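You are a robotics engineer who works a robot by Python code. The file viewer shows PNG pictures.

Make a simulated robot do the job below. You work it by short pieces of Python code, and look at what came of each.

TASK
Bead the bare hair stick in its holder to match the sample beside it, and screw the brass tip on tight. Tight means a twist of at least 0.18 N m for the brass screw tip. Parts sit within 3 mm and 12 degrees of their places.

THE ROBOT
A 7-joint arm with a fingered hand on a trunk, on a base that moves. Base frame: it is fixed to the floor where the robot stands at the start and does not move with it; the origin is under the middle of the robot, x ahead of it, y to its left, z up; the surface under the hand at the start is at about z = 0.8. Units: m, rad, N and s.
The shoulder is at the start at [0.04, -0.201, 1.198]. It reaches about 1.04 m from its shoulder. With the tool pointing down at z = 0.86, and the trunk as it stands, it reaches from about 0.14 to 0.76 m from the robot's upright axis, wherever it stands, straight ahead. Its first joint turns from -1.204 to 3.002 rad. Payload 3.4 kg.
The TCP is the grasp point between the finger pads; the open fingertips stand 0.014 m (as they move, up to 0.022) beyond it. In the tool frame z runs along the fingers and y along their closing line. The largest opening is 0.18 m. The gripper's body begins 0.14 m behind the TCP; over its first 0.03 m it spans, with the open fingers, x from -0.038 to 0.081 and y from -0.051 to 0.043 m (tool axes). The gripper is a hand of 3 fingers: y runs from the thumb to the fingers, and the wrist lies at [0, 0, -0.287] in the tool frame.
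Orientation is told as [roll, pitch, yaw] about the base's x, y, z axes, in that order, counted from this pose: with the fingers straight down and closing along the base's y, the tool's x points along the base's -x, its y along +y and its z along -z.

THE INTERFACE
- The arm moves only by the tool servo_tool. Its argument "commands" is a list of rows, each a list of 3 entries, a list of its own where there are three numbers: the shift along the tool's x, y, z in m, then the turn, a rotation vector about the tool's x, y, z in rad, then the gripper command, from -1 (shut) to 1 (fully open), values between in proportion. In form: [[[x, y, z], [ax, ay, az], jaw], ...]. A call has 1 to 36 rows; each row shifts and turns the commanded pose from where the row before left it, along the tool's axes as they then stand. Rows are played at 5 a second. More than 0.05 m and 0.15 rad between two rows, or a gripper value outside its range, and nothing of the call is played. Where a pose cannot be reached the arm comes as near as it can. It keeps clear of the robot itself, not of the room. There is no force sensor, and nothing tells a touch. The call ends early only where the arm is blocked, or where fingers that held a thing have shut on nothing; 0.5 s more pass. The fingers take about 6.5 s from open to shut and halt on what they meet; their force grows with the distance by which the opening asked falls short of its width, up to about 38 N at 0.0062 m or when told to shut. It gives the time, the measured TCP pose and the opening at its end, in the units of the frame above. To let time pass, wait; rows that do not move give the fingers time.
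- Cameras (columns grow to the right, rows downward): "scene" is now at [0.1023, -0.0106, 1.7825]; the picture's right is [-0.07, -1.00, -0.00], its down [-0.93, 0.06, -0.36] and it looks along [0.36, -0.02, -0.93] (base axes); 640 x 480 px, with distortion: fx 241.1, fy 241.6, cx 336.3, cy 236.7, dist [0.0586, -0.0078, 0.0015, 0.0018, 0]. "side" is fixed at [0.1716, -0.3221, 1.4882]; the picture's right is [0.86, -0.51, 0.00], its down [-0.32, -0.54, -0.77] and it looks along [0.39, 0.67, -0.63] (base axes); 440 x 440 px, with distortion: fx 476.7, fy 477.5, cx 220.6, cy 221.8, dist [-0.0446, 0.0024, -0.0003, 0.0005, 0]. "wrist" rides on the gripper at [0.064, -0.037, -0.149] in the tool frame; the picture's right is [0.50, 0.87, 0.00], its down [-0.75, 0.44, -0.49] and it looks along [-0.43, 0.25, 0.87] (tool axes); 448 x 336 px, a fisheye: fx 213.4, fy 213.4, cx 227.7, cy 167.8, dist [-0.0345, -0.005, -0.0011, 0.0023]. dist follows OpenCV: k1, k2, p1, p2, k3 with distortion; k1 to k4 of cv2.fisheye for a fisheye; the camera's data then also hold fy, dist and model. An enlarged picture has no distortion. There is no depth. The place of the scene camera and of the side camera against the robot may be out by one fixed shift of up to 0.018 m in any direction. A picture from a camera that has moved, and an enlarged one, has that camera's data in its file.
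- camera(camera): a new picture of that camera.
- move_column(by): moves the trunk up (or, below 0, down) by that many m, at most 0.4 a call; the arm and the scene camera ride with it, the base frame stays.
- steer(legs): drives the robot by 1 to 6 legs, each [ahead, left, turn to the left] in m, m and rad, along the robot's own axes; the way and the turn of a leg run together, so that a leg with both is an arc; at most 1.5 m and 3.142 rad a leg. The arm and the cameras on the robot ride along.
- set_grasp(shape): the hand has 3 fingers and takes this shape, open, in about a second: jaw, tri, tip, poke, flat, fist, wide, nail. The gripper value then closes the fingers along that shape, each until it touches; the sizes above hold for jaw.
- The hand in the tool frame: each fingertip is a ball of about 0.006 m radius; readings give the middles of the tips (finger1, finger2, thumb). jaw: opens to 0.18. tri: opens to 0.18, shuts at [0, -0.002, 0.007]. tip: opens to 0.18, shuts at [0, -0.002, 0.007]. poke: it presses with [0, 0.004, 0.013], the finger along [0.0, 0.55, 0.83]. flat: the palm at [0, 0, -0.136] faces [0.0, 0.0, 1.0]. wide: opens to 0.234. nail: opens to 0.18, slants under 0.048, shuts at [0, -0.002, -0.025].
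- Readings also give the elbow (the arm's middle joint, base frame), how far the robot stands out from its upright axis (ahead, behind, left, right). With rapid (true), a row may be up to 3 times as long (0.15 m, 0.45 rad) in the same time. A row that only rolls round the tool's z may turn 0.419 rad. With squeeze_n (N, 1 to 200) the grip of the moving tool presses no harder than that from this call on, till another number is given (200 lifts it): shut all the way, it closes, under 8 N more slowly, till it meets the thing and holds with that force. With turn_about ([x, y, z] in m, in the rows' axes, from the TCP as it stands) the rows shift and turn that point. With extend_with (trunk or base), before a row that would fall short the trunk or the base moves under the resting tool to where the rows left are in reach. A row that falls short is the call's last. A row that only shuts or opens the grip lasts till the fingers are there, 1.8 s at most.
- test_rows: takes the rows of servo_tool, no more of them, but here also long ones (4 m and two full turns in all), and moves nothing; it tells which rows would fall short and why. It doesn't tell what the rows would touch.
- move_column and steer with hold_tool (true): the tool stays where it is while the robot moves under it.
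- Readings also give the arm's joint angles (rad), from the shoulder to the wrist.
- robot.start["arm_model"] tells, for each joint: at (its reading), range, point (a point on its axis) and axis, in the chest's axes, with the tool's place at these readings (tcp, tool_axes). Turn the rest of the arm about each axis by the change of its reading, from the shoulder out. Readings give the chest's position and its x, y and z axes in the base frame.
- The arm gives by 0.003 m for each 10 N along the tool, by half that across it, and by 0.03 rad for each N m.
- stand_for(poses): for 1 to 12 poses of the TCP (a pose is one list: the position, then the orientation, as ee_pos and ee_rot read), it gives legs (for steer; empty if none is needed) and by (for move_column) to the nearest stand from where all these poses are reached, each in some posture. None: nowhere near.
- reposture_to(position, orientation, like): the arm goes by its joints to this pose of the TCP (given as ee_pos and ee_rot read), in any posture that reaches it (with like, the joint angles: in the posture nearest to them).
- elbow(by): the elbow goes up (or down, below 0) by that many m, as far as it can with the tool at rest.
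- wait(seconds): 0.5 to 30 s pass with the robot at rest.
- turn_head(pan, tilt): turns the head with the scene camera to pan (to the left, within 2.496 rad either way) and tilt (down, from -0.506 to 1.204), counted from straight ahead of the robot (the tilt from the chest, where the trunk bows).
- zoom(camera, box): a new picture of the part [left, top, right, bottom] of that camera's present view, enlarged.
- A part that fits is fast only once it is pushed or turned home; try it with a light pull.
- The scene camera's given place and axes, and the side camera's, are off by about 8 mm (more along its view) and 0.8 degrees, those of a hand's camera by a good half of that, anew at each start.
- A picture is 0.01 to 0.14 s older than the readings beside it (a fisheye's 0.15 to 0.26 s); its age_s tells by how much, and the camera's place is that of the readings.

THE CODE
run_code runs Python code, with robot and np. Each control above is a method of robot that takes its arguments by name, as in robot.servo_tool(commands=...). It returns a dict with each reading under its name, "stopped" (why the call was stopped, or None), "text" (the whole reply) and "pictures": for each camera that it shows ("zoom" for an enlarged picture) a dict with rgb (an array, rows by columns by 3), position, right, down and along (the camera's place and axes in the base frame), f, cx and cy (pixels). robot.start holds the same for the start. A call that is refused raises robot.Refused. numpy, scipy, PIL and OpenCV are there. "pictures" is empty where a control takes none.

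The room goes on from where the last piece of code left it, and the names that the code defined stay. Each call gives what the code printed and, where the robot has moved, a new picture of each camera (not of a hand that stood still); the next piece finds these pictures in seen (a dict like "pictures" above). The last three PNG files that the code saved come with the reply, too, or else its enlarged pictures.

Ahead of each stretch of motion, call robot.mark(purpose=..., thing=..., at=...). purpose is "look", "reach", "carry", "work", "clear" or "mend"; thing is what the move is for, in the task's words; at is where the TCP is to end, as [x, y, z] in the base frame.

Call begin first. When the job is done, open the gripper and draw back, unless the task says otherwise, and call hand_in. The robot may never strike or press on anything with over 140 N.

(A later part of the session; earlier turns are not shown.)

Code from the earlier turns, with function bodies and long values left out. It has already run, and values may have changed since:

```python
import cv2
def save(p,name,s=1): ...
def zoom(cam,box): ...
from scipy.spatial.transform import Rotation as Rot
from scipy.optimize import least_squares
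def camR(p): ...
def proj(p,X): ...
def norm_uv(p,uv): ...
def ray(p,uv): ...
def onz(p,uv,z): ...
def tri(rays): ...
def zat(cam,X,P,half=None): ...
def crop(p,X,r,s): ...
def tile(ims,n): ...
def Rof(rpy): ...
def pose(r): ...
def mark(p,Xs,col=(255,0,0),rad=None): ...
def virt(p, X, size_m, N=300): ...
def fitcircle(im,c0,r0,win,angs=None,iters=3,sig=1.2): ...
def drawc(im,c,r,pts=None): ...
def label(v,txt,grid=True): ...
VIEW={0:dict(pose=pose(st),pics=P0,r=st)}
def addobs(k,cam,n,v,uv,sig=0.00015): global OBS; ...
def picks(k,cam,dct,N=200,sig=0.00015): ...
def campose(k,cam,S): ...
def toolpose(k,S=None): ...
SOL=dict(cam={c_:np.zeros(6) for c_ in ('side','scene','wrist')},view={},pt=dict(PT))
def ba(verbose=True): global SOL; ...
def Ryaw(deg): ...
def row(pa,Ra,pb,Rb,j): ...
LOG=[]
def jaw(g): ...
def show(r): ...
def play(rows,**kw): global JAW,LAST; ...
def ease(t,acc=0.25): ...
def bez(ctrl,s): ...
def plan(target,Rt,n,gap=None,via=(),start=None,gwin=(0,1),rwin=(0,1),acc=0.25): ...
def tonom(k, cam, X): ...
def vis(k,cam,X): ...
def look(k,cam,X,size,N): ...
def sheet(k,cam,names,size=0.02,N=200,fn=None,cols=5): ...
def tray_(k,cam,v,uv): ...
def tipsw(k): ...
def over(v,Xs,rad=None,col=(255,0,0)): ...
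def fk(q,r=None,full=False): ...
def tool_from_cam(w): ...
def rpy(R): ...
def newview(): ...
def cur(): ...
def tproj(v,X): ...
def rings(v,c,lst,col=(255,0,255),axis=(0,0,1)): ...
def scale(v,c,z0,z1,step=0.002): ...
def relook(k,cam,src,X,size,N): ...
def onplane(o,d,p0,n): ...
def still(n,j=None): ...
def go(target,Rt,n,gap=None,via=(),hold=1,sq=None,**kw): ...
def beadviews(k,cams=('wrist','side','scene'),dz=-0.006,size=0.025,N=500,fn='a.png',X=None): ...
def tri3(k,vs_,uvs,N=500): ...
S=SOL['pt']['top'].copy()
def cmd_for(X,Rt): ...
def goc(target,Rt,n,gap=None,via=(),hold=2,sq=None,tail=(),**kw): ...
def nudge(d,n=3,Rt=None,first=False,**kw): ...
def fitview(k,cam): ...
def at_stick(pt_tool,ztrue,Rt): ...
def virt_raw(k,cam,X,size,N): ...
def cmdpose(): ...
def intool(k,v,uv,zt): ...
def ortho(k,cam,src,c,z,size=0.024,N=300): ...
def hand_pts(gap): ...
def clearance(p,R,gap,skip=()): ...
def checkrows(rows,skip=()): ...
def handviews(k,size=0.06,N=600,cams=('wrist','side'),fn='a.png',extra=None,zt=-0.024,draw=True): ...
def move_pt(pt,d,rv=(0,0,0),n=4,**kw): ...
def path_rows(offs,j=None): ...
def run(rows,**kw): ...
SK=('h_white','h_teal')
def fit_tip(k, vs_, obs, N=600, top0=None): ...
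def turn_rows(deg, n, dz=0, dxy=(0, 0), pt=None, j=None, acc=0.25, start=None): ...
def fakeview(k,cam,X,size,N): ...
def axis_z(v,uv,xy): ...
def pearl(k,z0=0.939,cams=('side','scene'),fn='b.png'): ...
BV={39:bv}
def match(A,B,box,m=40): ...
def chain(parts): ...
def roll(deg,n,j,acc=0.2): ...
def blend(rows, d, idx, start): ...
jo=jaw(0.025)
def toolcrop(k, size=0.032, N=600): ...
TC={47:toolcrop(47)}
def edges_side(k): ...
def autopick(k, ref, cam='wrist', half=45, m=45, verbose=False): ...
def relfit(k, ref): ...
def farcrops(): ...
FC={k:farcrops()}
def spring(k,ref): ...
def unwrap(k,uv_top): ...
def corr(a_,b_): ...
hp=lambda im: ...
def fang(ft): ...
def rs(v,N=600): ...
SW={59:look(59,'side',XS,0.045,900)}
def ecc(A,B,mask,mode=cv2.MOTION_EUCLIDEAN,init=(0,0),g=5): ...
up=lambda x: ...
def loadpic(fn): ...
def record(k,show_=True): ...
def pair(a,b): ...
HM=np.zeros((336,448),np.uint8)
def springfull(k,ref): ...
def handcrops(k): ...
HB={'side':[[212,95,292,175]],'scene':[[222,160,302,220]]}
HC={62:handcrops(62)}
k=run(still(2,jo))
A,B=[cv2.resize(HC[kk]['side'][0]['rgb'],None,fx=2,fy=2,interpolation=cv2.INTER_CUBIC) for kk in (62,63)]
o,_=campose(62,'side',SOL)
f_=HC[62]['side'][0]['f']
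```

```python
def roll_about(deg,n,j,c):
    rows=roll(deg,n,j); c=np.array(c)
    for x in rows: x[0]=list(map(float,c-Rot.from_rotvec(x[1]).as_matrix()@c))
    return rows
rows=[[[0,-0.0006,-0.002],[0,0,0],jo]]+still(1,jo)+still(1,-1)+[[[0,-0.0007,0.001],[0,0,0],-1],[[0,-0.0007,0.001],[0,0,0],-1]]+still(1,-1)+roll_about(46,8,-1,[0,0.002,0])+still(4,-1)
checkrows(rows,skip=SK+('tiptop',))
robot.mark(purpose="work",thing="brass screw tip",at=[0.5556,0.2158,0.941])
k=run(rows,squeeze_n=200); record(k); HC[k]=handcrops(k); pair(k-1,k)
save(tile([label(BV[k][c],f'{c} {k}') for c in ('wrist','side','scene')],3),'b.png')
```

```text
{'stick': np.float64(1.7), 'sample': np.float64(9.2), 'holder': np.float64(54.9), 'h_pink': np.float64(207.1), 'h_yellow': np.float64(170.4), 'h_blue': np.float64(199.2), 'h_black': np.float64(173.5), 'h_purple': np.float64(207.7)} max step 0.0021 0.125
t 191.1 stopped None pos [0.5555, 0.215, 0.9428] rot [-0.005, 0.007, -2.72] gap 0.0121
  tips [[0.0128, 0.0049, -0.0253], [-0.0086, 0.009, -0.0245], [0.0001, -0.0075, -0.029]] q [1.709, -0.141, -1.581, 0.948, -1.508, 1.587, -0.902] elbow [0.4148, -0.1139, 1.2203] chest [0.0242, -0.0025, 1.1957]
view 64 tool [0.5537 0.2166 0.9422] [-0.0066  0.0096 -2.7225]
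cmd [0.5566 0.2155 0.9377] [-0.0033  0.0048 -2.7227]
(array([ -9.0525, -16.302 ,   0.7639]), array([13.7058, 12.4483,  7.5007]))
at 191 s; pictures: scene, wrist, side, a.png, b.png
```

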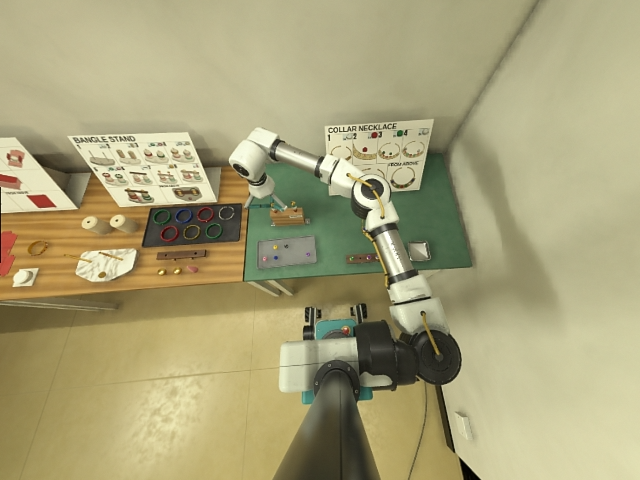

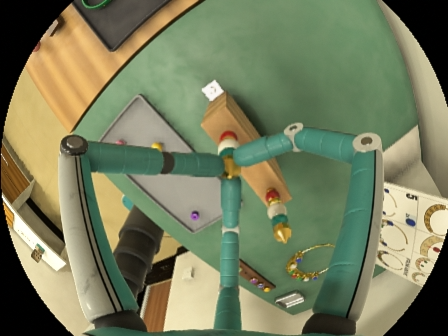

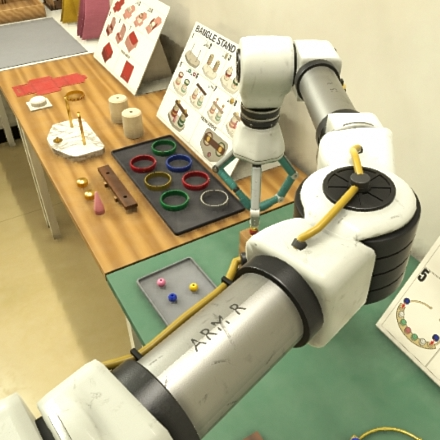

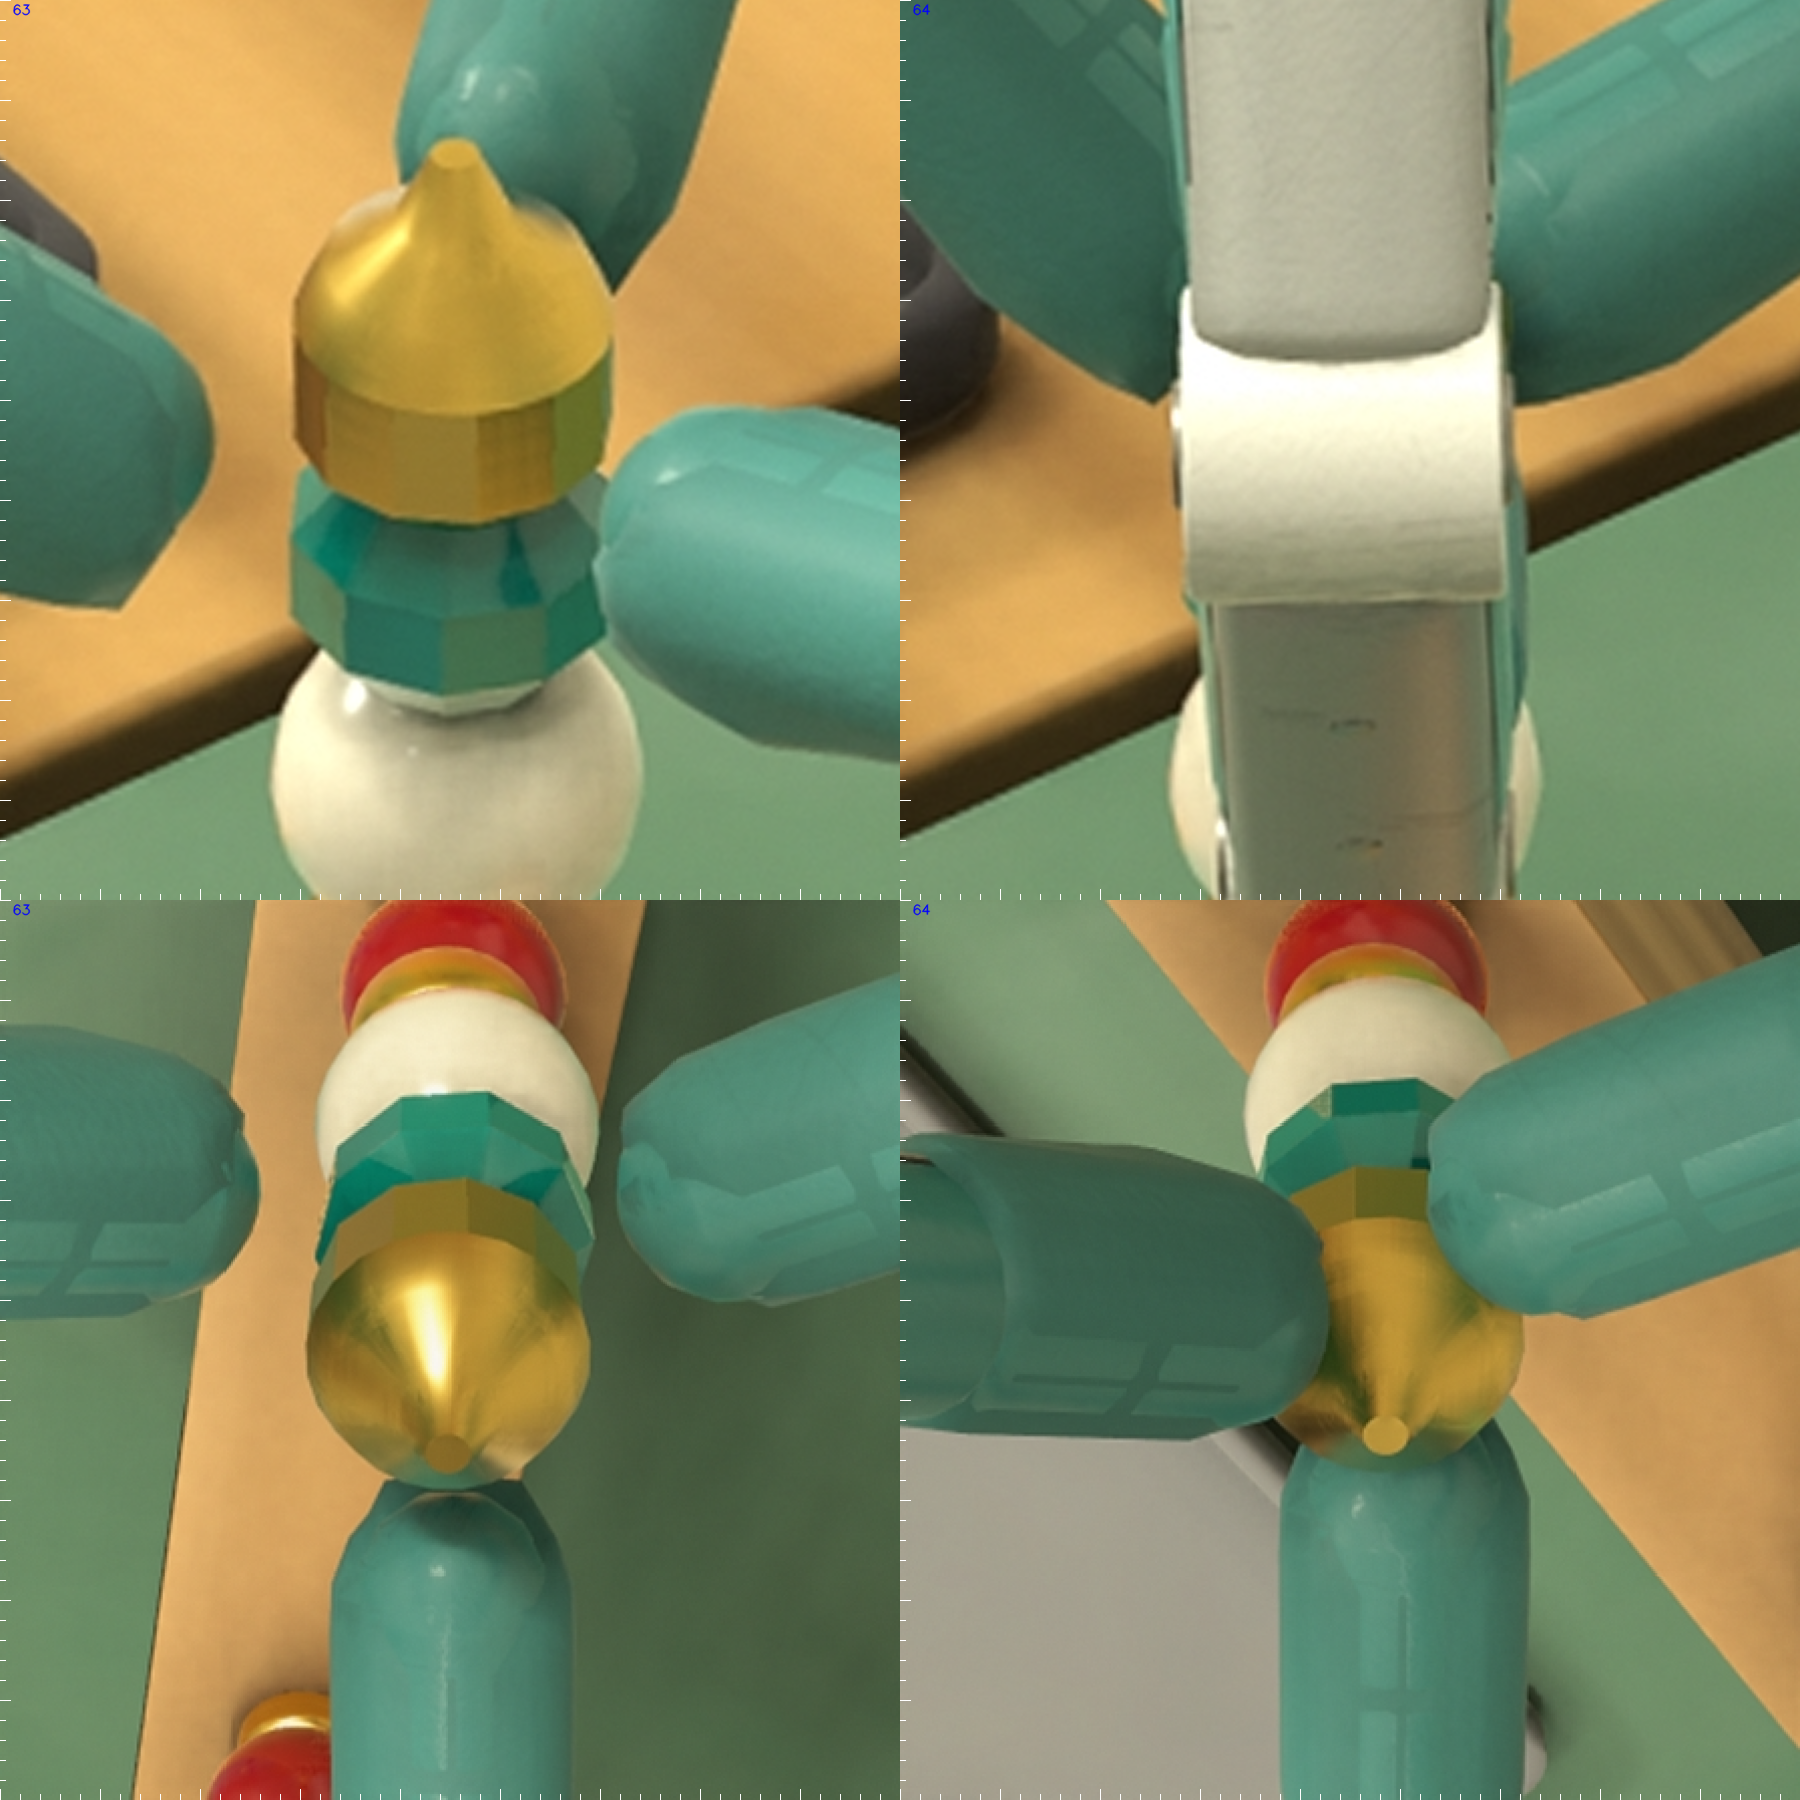

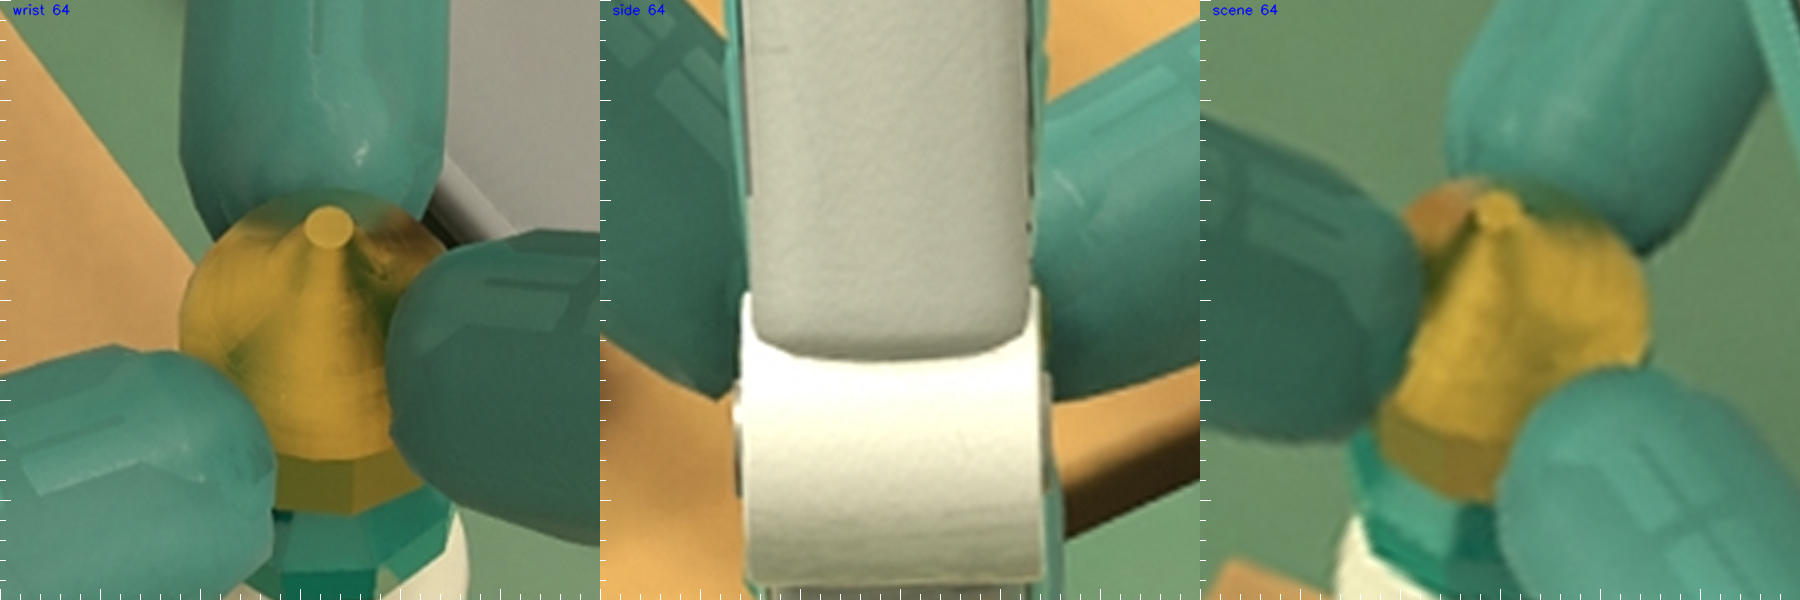

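```python
robot.mark(purpose="clear",thing="brass screw tip",at=[0.5556,0.2158,0.941])
k=run(still(2,jaw(0.028))); record(k); HC[k]=handcrops(k)
spring(k,k-1); springfull(k,k-1); pair(k-1,k)
save(tile([label(BV[kk][c],f'{c} {kk}') for c in ('wrist','scene') for kk in (62,63,64,65)],4),'b.png')
save(tile([HC[kk]['side'][0]['rgb'] for kk in (64,65)],2),'c.png',2)
```

```text
t 192.5 stopped None pos [0.5554, 0.2159, 0.9417] rot [-0.005, 0.004, -2.722] gap 0.0291
  tips [[0.0184, 0.0105, -0.0256], [-0.0183, 0.0096, -0.0249], [-0.0003, -0.0213, -0.0247]] q [1.707, -0.141, -1.581, 0.946, -1.506, 1.587, -0.901] elbow [0.4132, -0.116, 1.2185] chest [0.0248, -0.0012, 1.197]
view 65 tool [0.555  0.2169 0.9418] [-0.0088  0.0057 -2.7231]
cmd [0.5566 0.2155 0.9377] [-0.0033  0.0048 -2.7227]
(array([-0.2887,  2.3189, -0.8069]), array([21.1851, 20.6652, 21.3021]))
65 vs 64 n 70 shift mm [ 1.1003 -0.0805 -1.    ] turn mrad [ 1.5755  7.4774 -3.2904] median res 1.2145602696000957 sd yaw 0.15816869830744504
65 vs 64 n 81 shift mm [ 1.2591  0.2994 -0.8772] turn mrad [ 0.5127  6.9328 -2.4566] median res 1.11 sd yaw 0.16
at 193 s; pictures: scene, wrist, side, a.png, c.png
```

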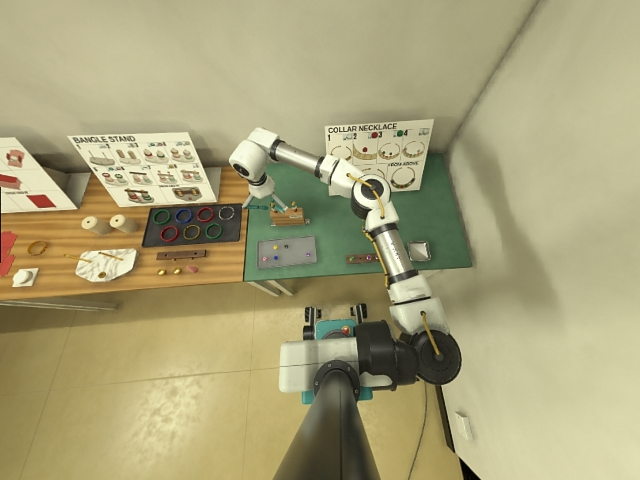

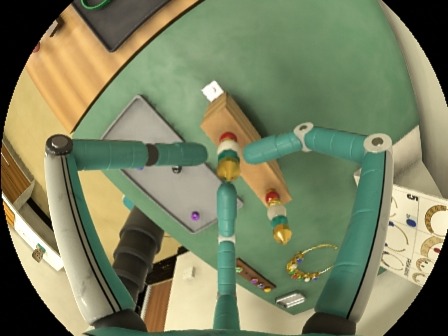

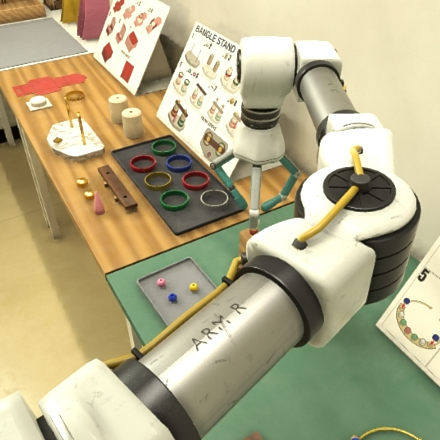

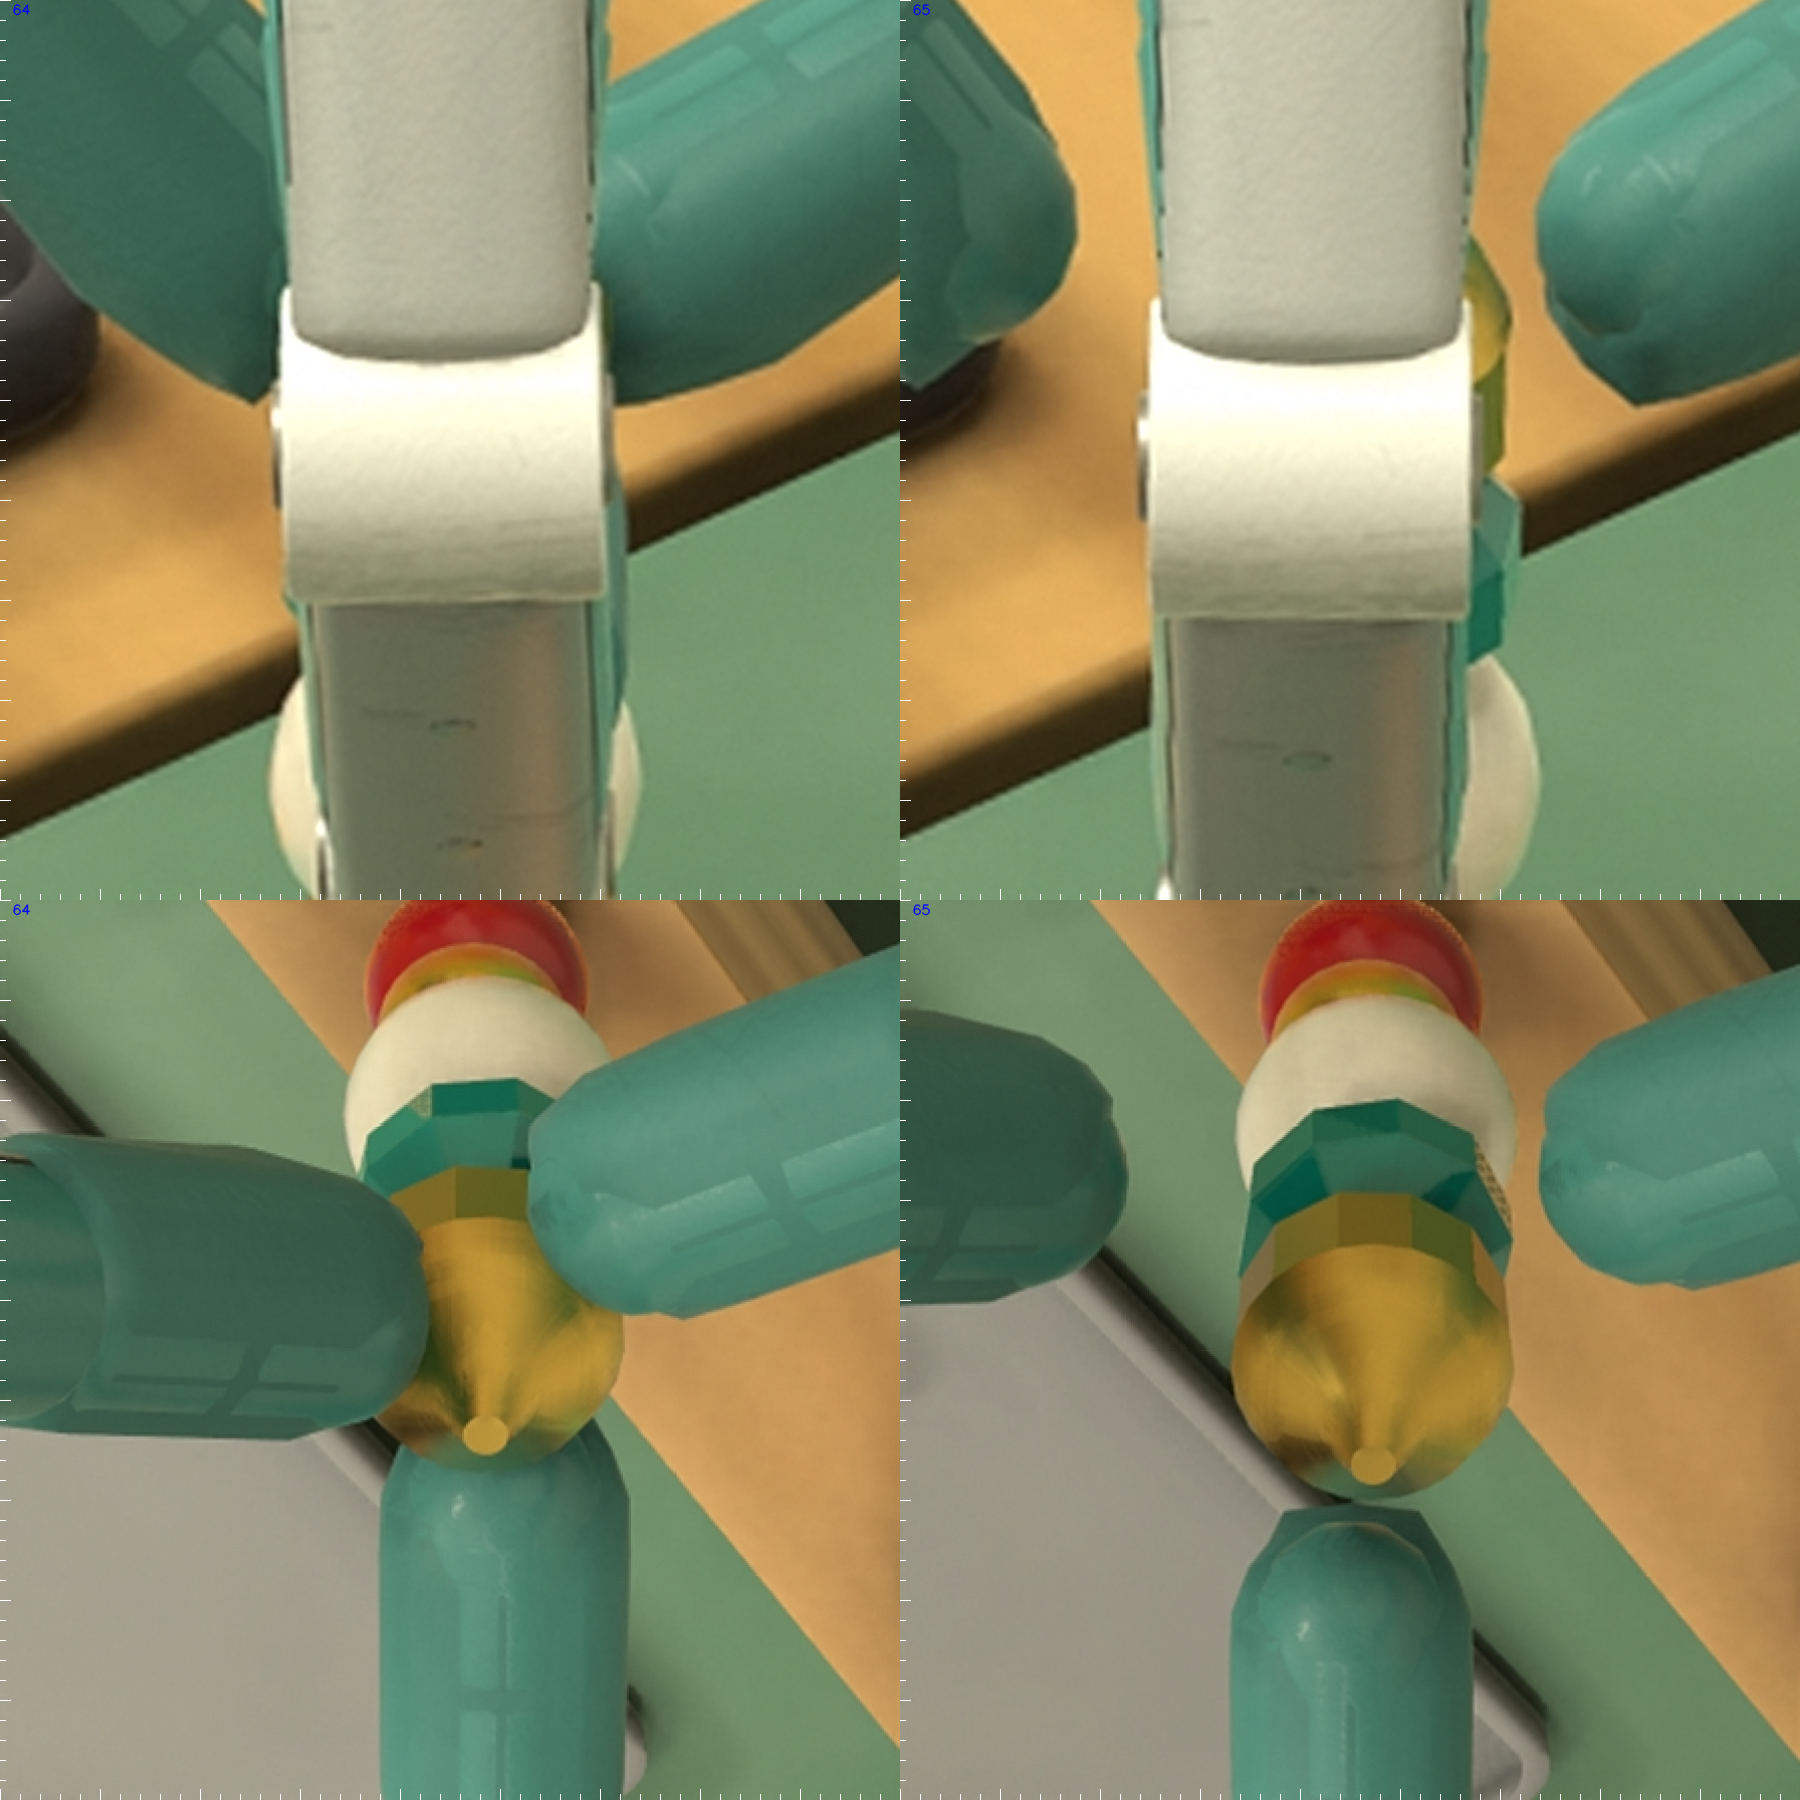

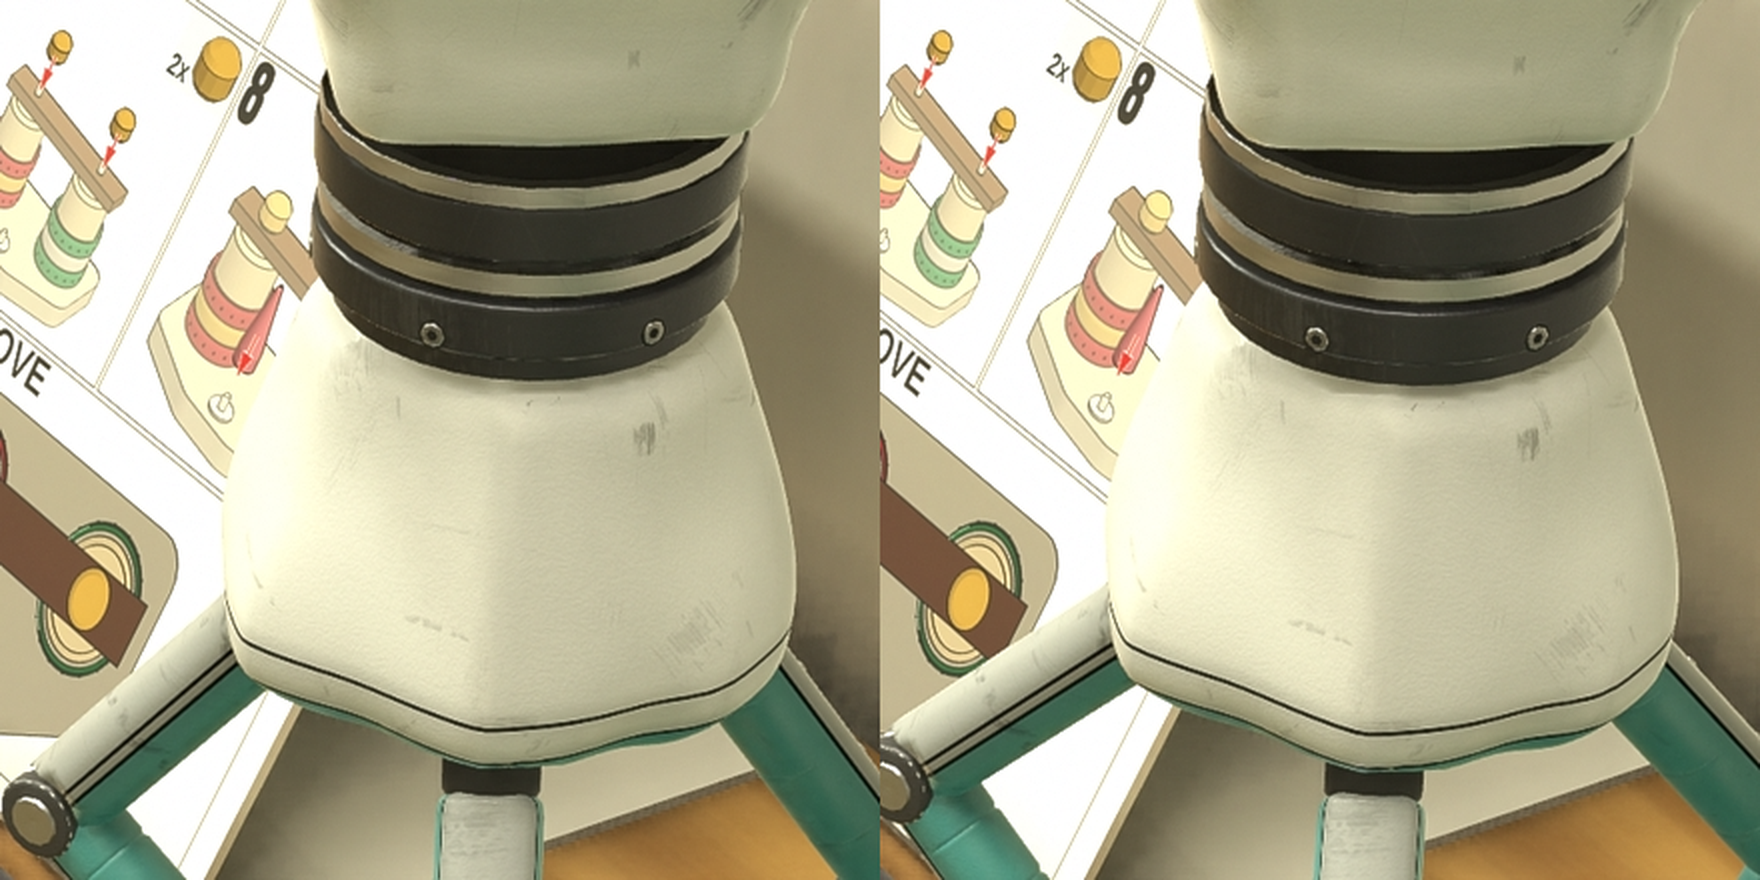

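```python
p0,R0c=cmdpose()
Rt=R0c@Rot.from_rotvec([0,0,-np.radians(89)]).as_matrix()
rows,_=plan(np.array([0.5574,0.2137,0.9697]),Rt,14,gap=0.044,start=cmdpose(),gwin=(0.4,1),acc=0.2)
checkrows(rows,skip=SK+('tiptop',)); print(rpy(Rt))
print(robot.test_rows(commands=rows)['text'][:200])
robot.mark(purpose="reach",thing="brass screw tip",at=[0.5566,0.214,0.973])
k=run(rows+still(1,rows[-1][2])); record(k)
save(tile([label(SW[kk],f'{kk}') for kk in (63,k)],2),'b.png')
```

```text
{'stick': np.float64(9.5), 'sample': np.float64(13.3), 'holder': np.float64(55.1), 'h_pink': np.float64(209.1), 'h_yellow': np.float64(173.7), 'h_blue': np.float64(203.8), 'h_black': np.float64(173.0), 'h_purple': np.float64(204.0)} max step 0.0029 0.139
[ 0.0047  0.0034 -1.1694]
every row is in reach
fingertips at the last pose, as now bent (base frame): [[0.558, 0.235, 0.998], [0.572, 0.202, 0.998], [0.537, 0.206, 0.998]]
t 195.7 stopped None pos [0.556, 0.2154, 0.9736] rot [0.002, 0.003, -1.173] gap 0.0433
  tips [[0.024, 0.0146, -0.0246], [-0.0243, 0.0138, -0.0242], [-0.0003, -0.0274, -0.0259]] q [1.742, -0.145, -1.541, 0.929, -1.501, 1.639, -2.461] elbow [0.4167, -0.1114, 1.2378] chest [0.0249, -0.0012, 1.197]
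view 66 tool [0.556  0.2153 0.9713] [ 0.0003  0.0058 -1.1734]
cmd [0.5574 0.2137 0.9697] [ 0.0047  0.0034 -1.1694]
(array([ 1.3135,  0.4077, -0.6273]), array([28.092 , 27.9451, 27.4016]))
at 196 s; pictures: scene, wrist, side, a.png, b.png
```

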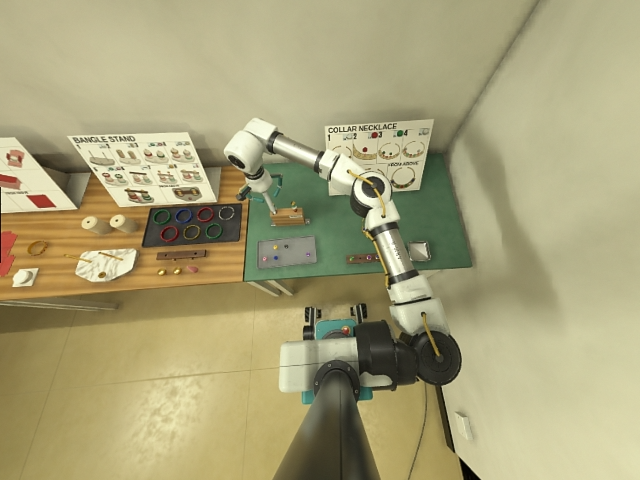

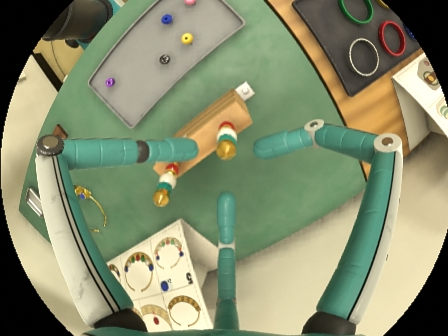

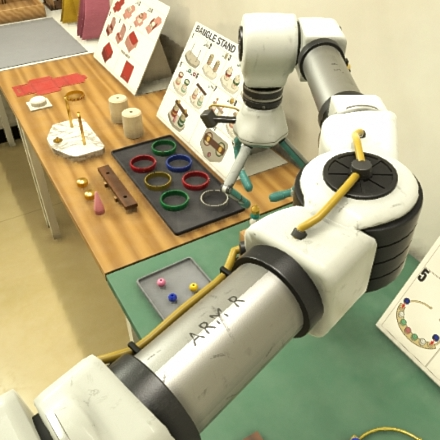

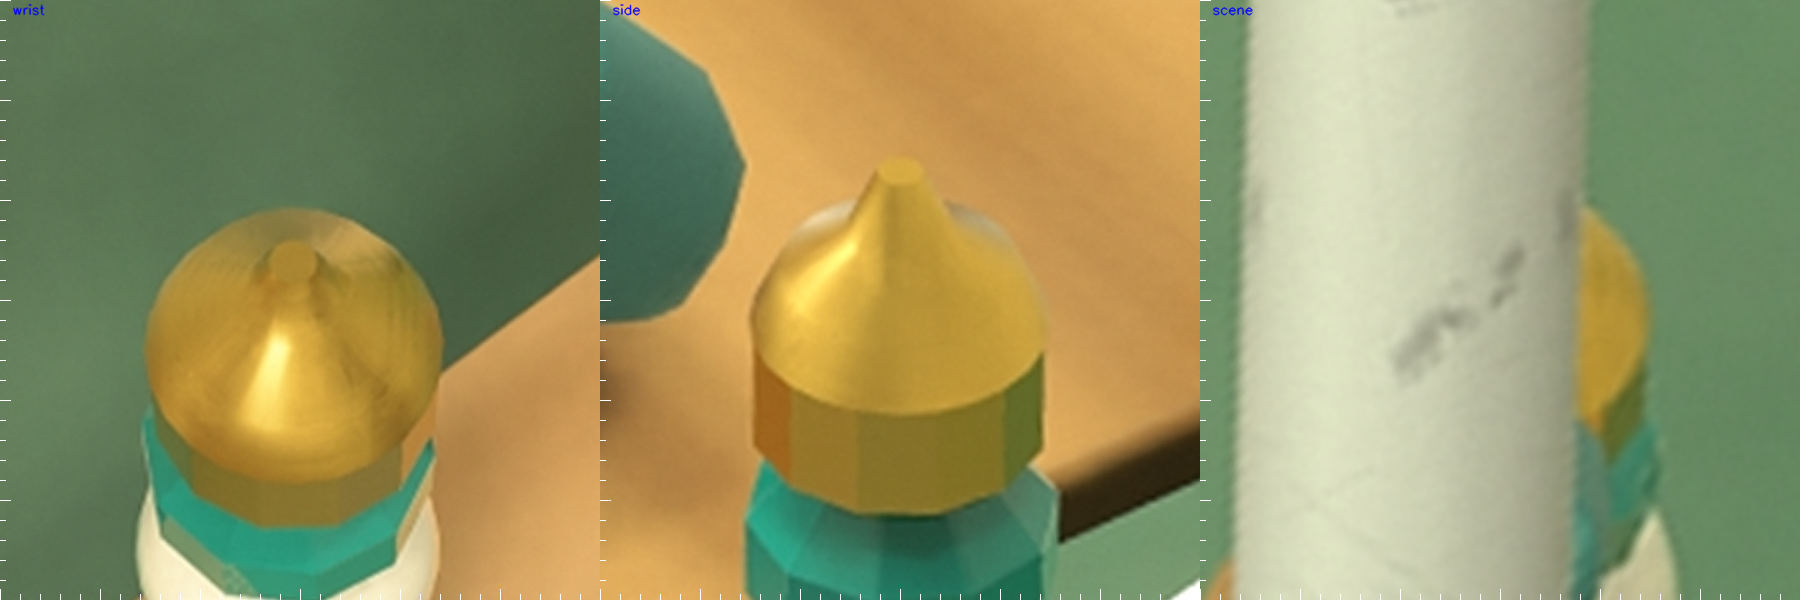

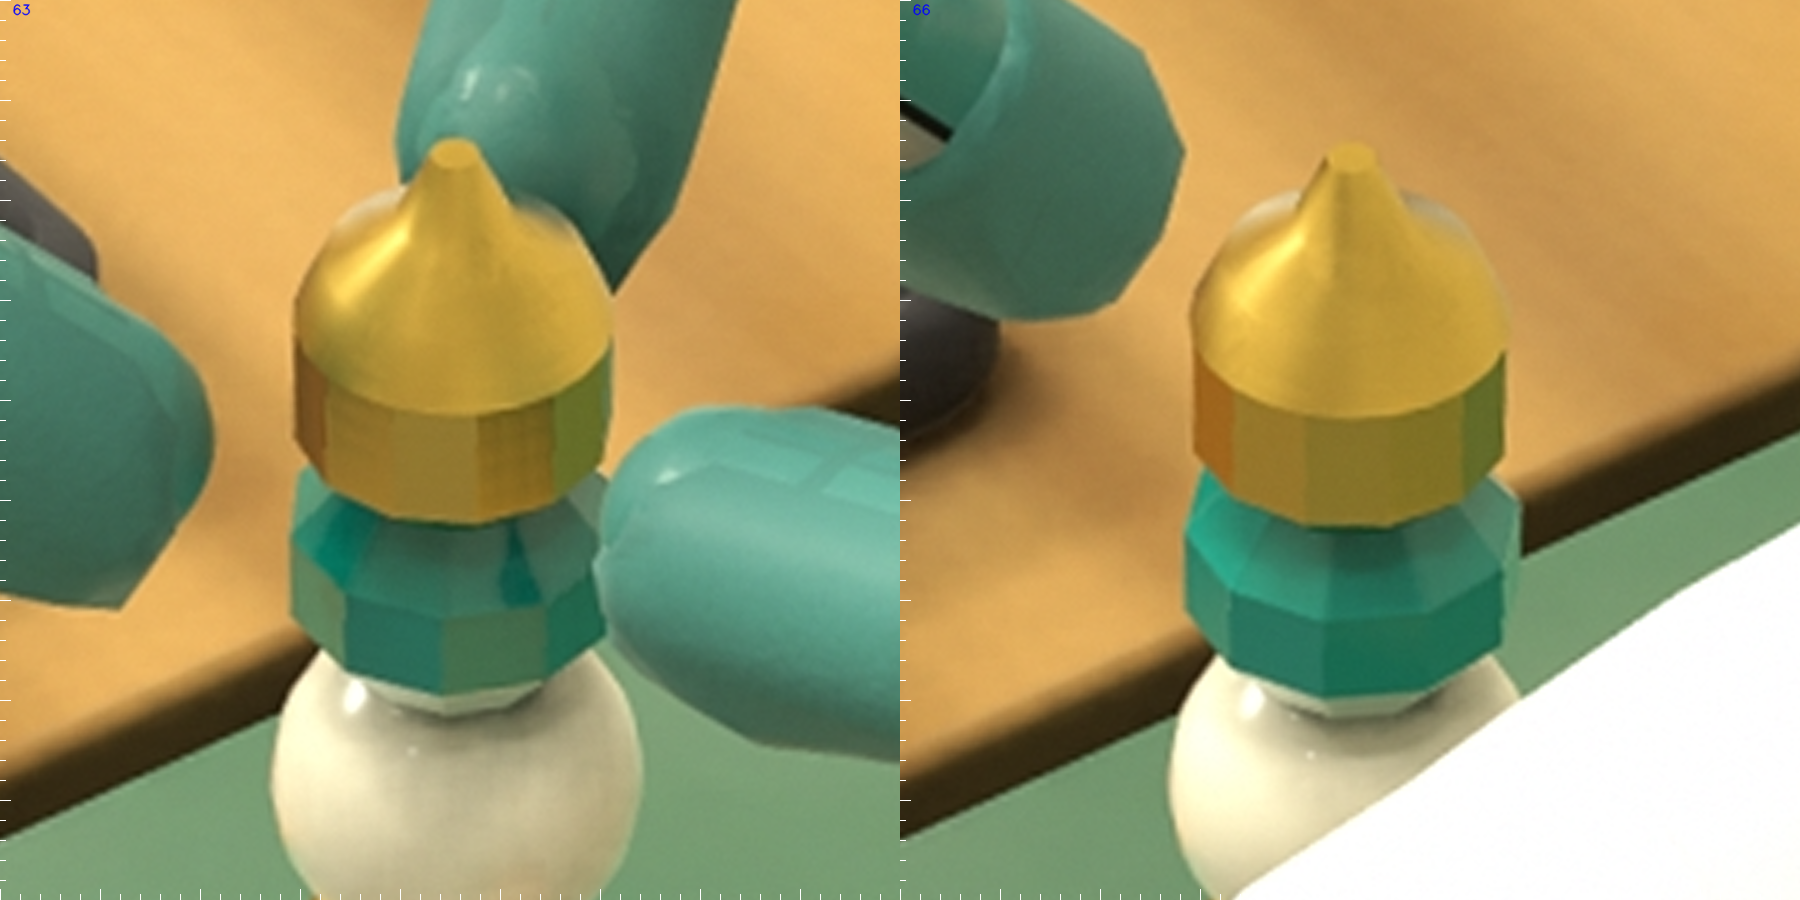

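```python
r=robot.set_grasp(shape='jaw'); print(r['text'][:420]); JAW=1.0
gs=np.linspace(0.18,0.026,29)[1:]
rows=[[[0,0,0],[0,0,0],jaw(0.026)]]*4
if r['stopped'] is None and abs(r['ee_pos'][2]-0.973)<0.004:
    k=run(rows); record(k)
    save(tile([label(SW[k],f'{k}'),label(dict(rgb=rs(TC[k],900)),'tool')],2),'b.png')
```

```text
time: 196.6
ee_pos: [0.5559, 0.2154, 0.9735]
ee_rot: [0.002, 0.002, -1.173]
finger_gap: 0.1791
shape: jaw
fingertips: [[0.0823, 0.0483, 0.0071], [-0.0822, 0.0482, 0.0073], [0.0003, -0.0949, 0.0078]]
joint angles: [1.742, -0.147, -1.541, 0.929, -1.501, 1.639, -2.461]
elbow: [0.4167, -0.1114, 1.2378]
trunk travel left (down, up): [-0.303, 0.239]
robot x, y, heading: [0.0018, -0.0005, -0.006]
stands out: [0.664, 0.255, 
t 199.7 stopped None pos [0.5559, 0.2154, 0.9735] rot [0.002, 0.002, -1.173] gap 0.0256
  tips [[0.0171, 0.01, 0.0069], [-0.0171, 0.01, 0.0065], [-0.0004, -0.0196, 0.0076]] q [1.742, -0.147, -1.541, 0.929, -1.501, 1.639, -2.461] elbow [0.4167, -0.1114, 1.2378] chest [0.0248, -0.0012, 1.197]
view 67 tool [0.556  0.2154 0.9713] [ 0.0004  0.0053 -1.1739]
cmd [0.5574 0.2137 0.9697] [ 0.0047  0.0034 -1.1694]
(array([ 0.3189, -0.3189, -1.1691]), array([19.8093, 19.8093, 19.6041]))
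at 200 s; pictures: scene, wrist, side, a.png, b.png
```

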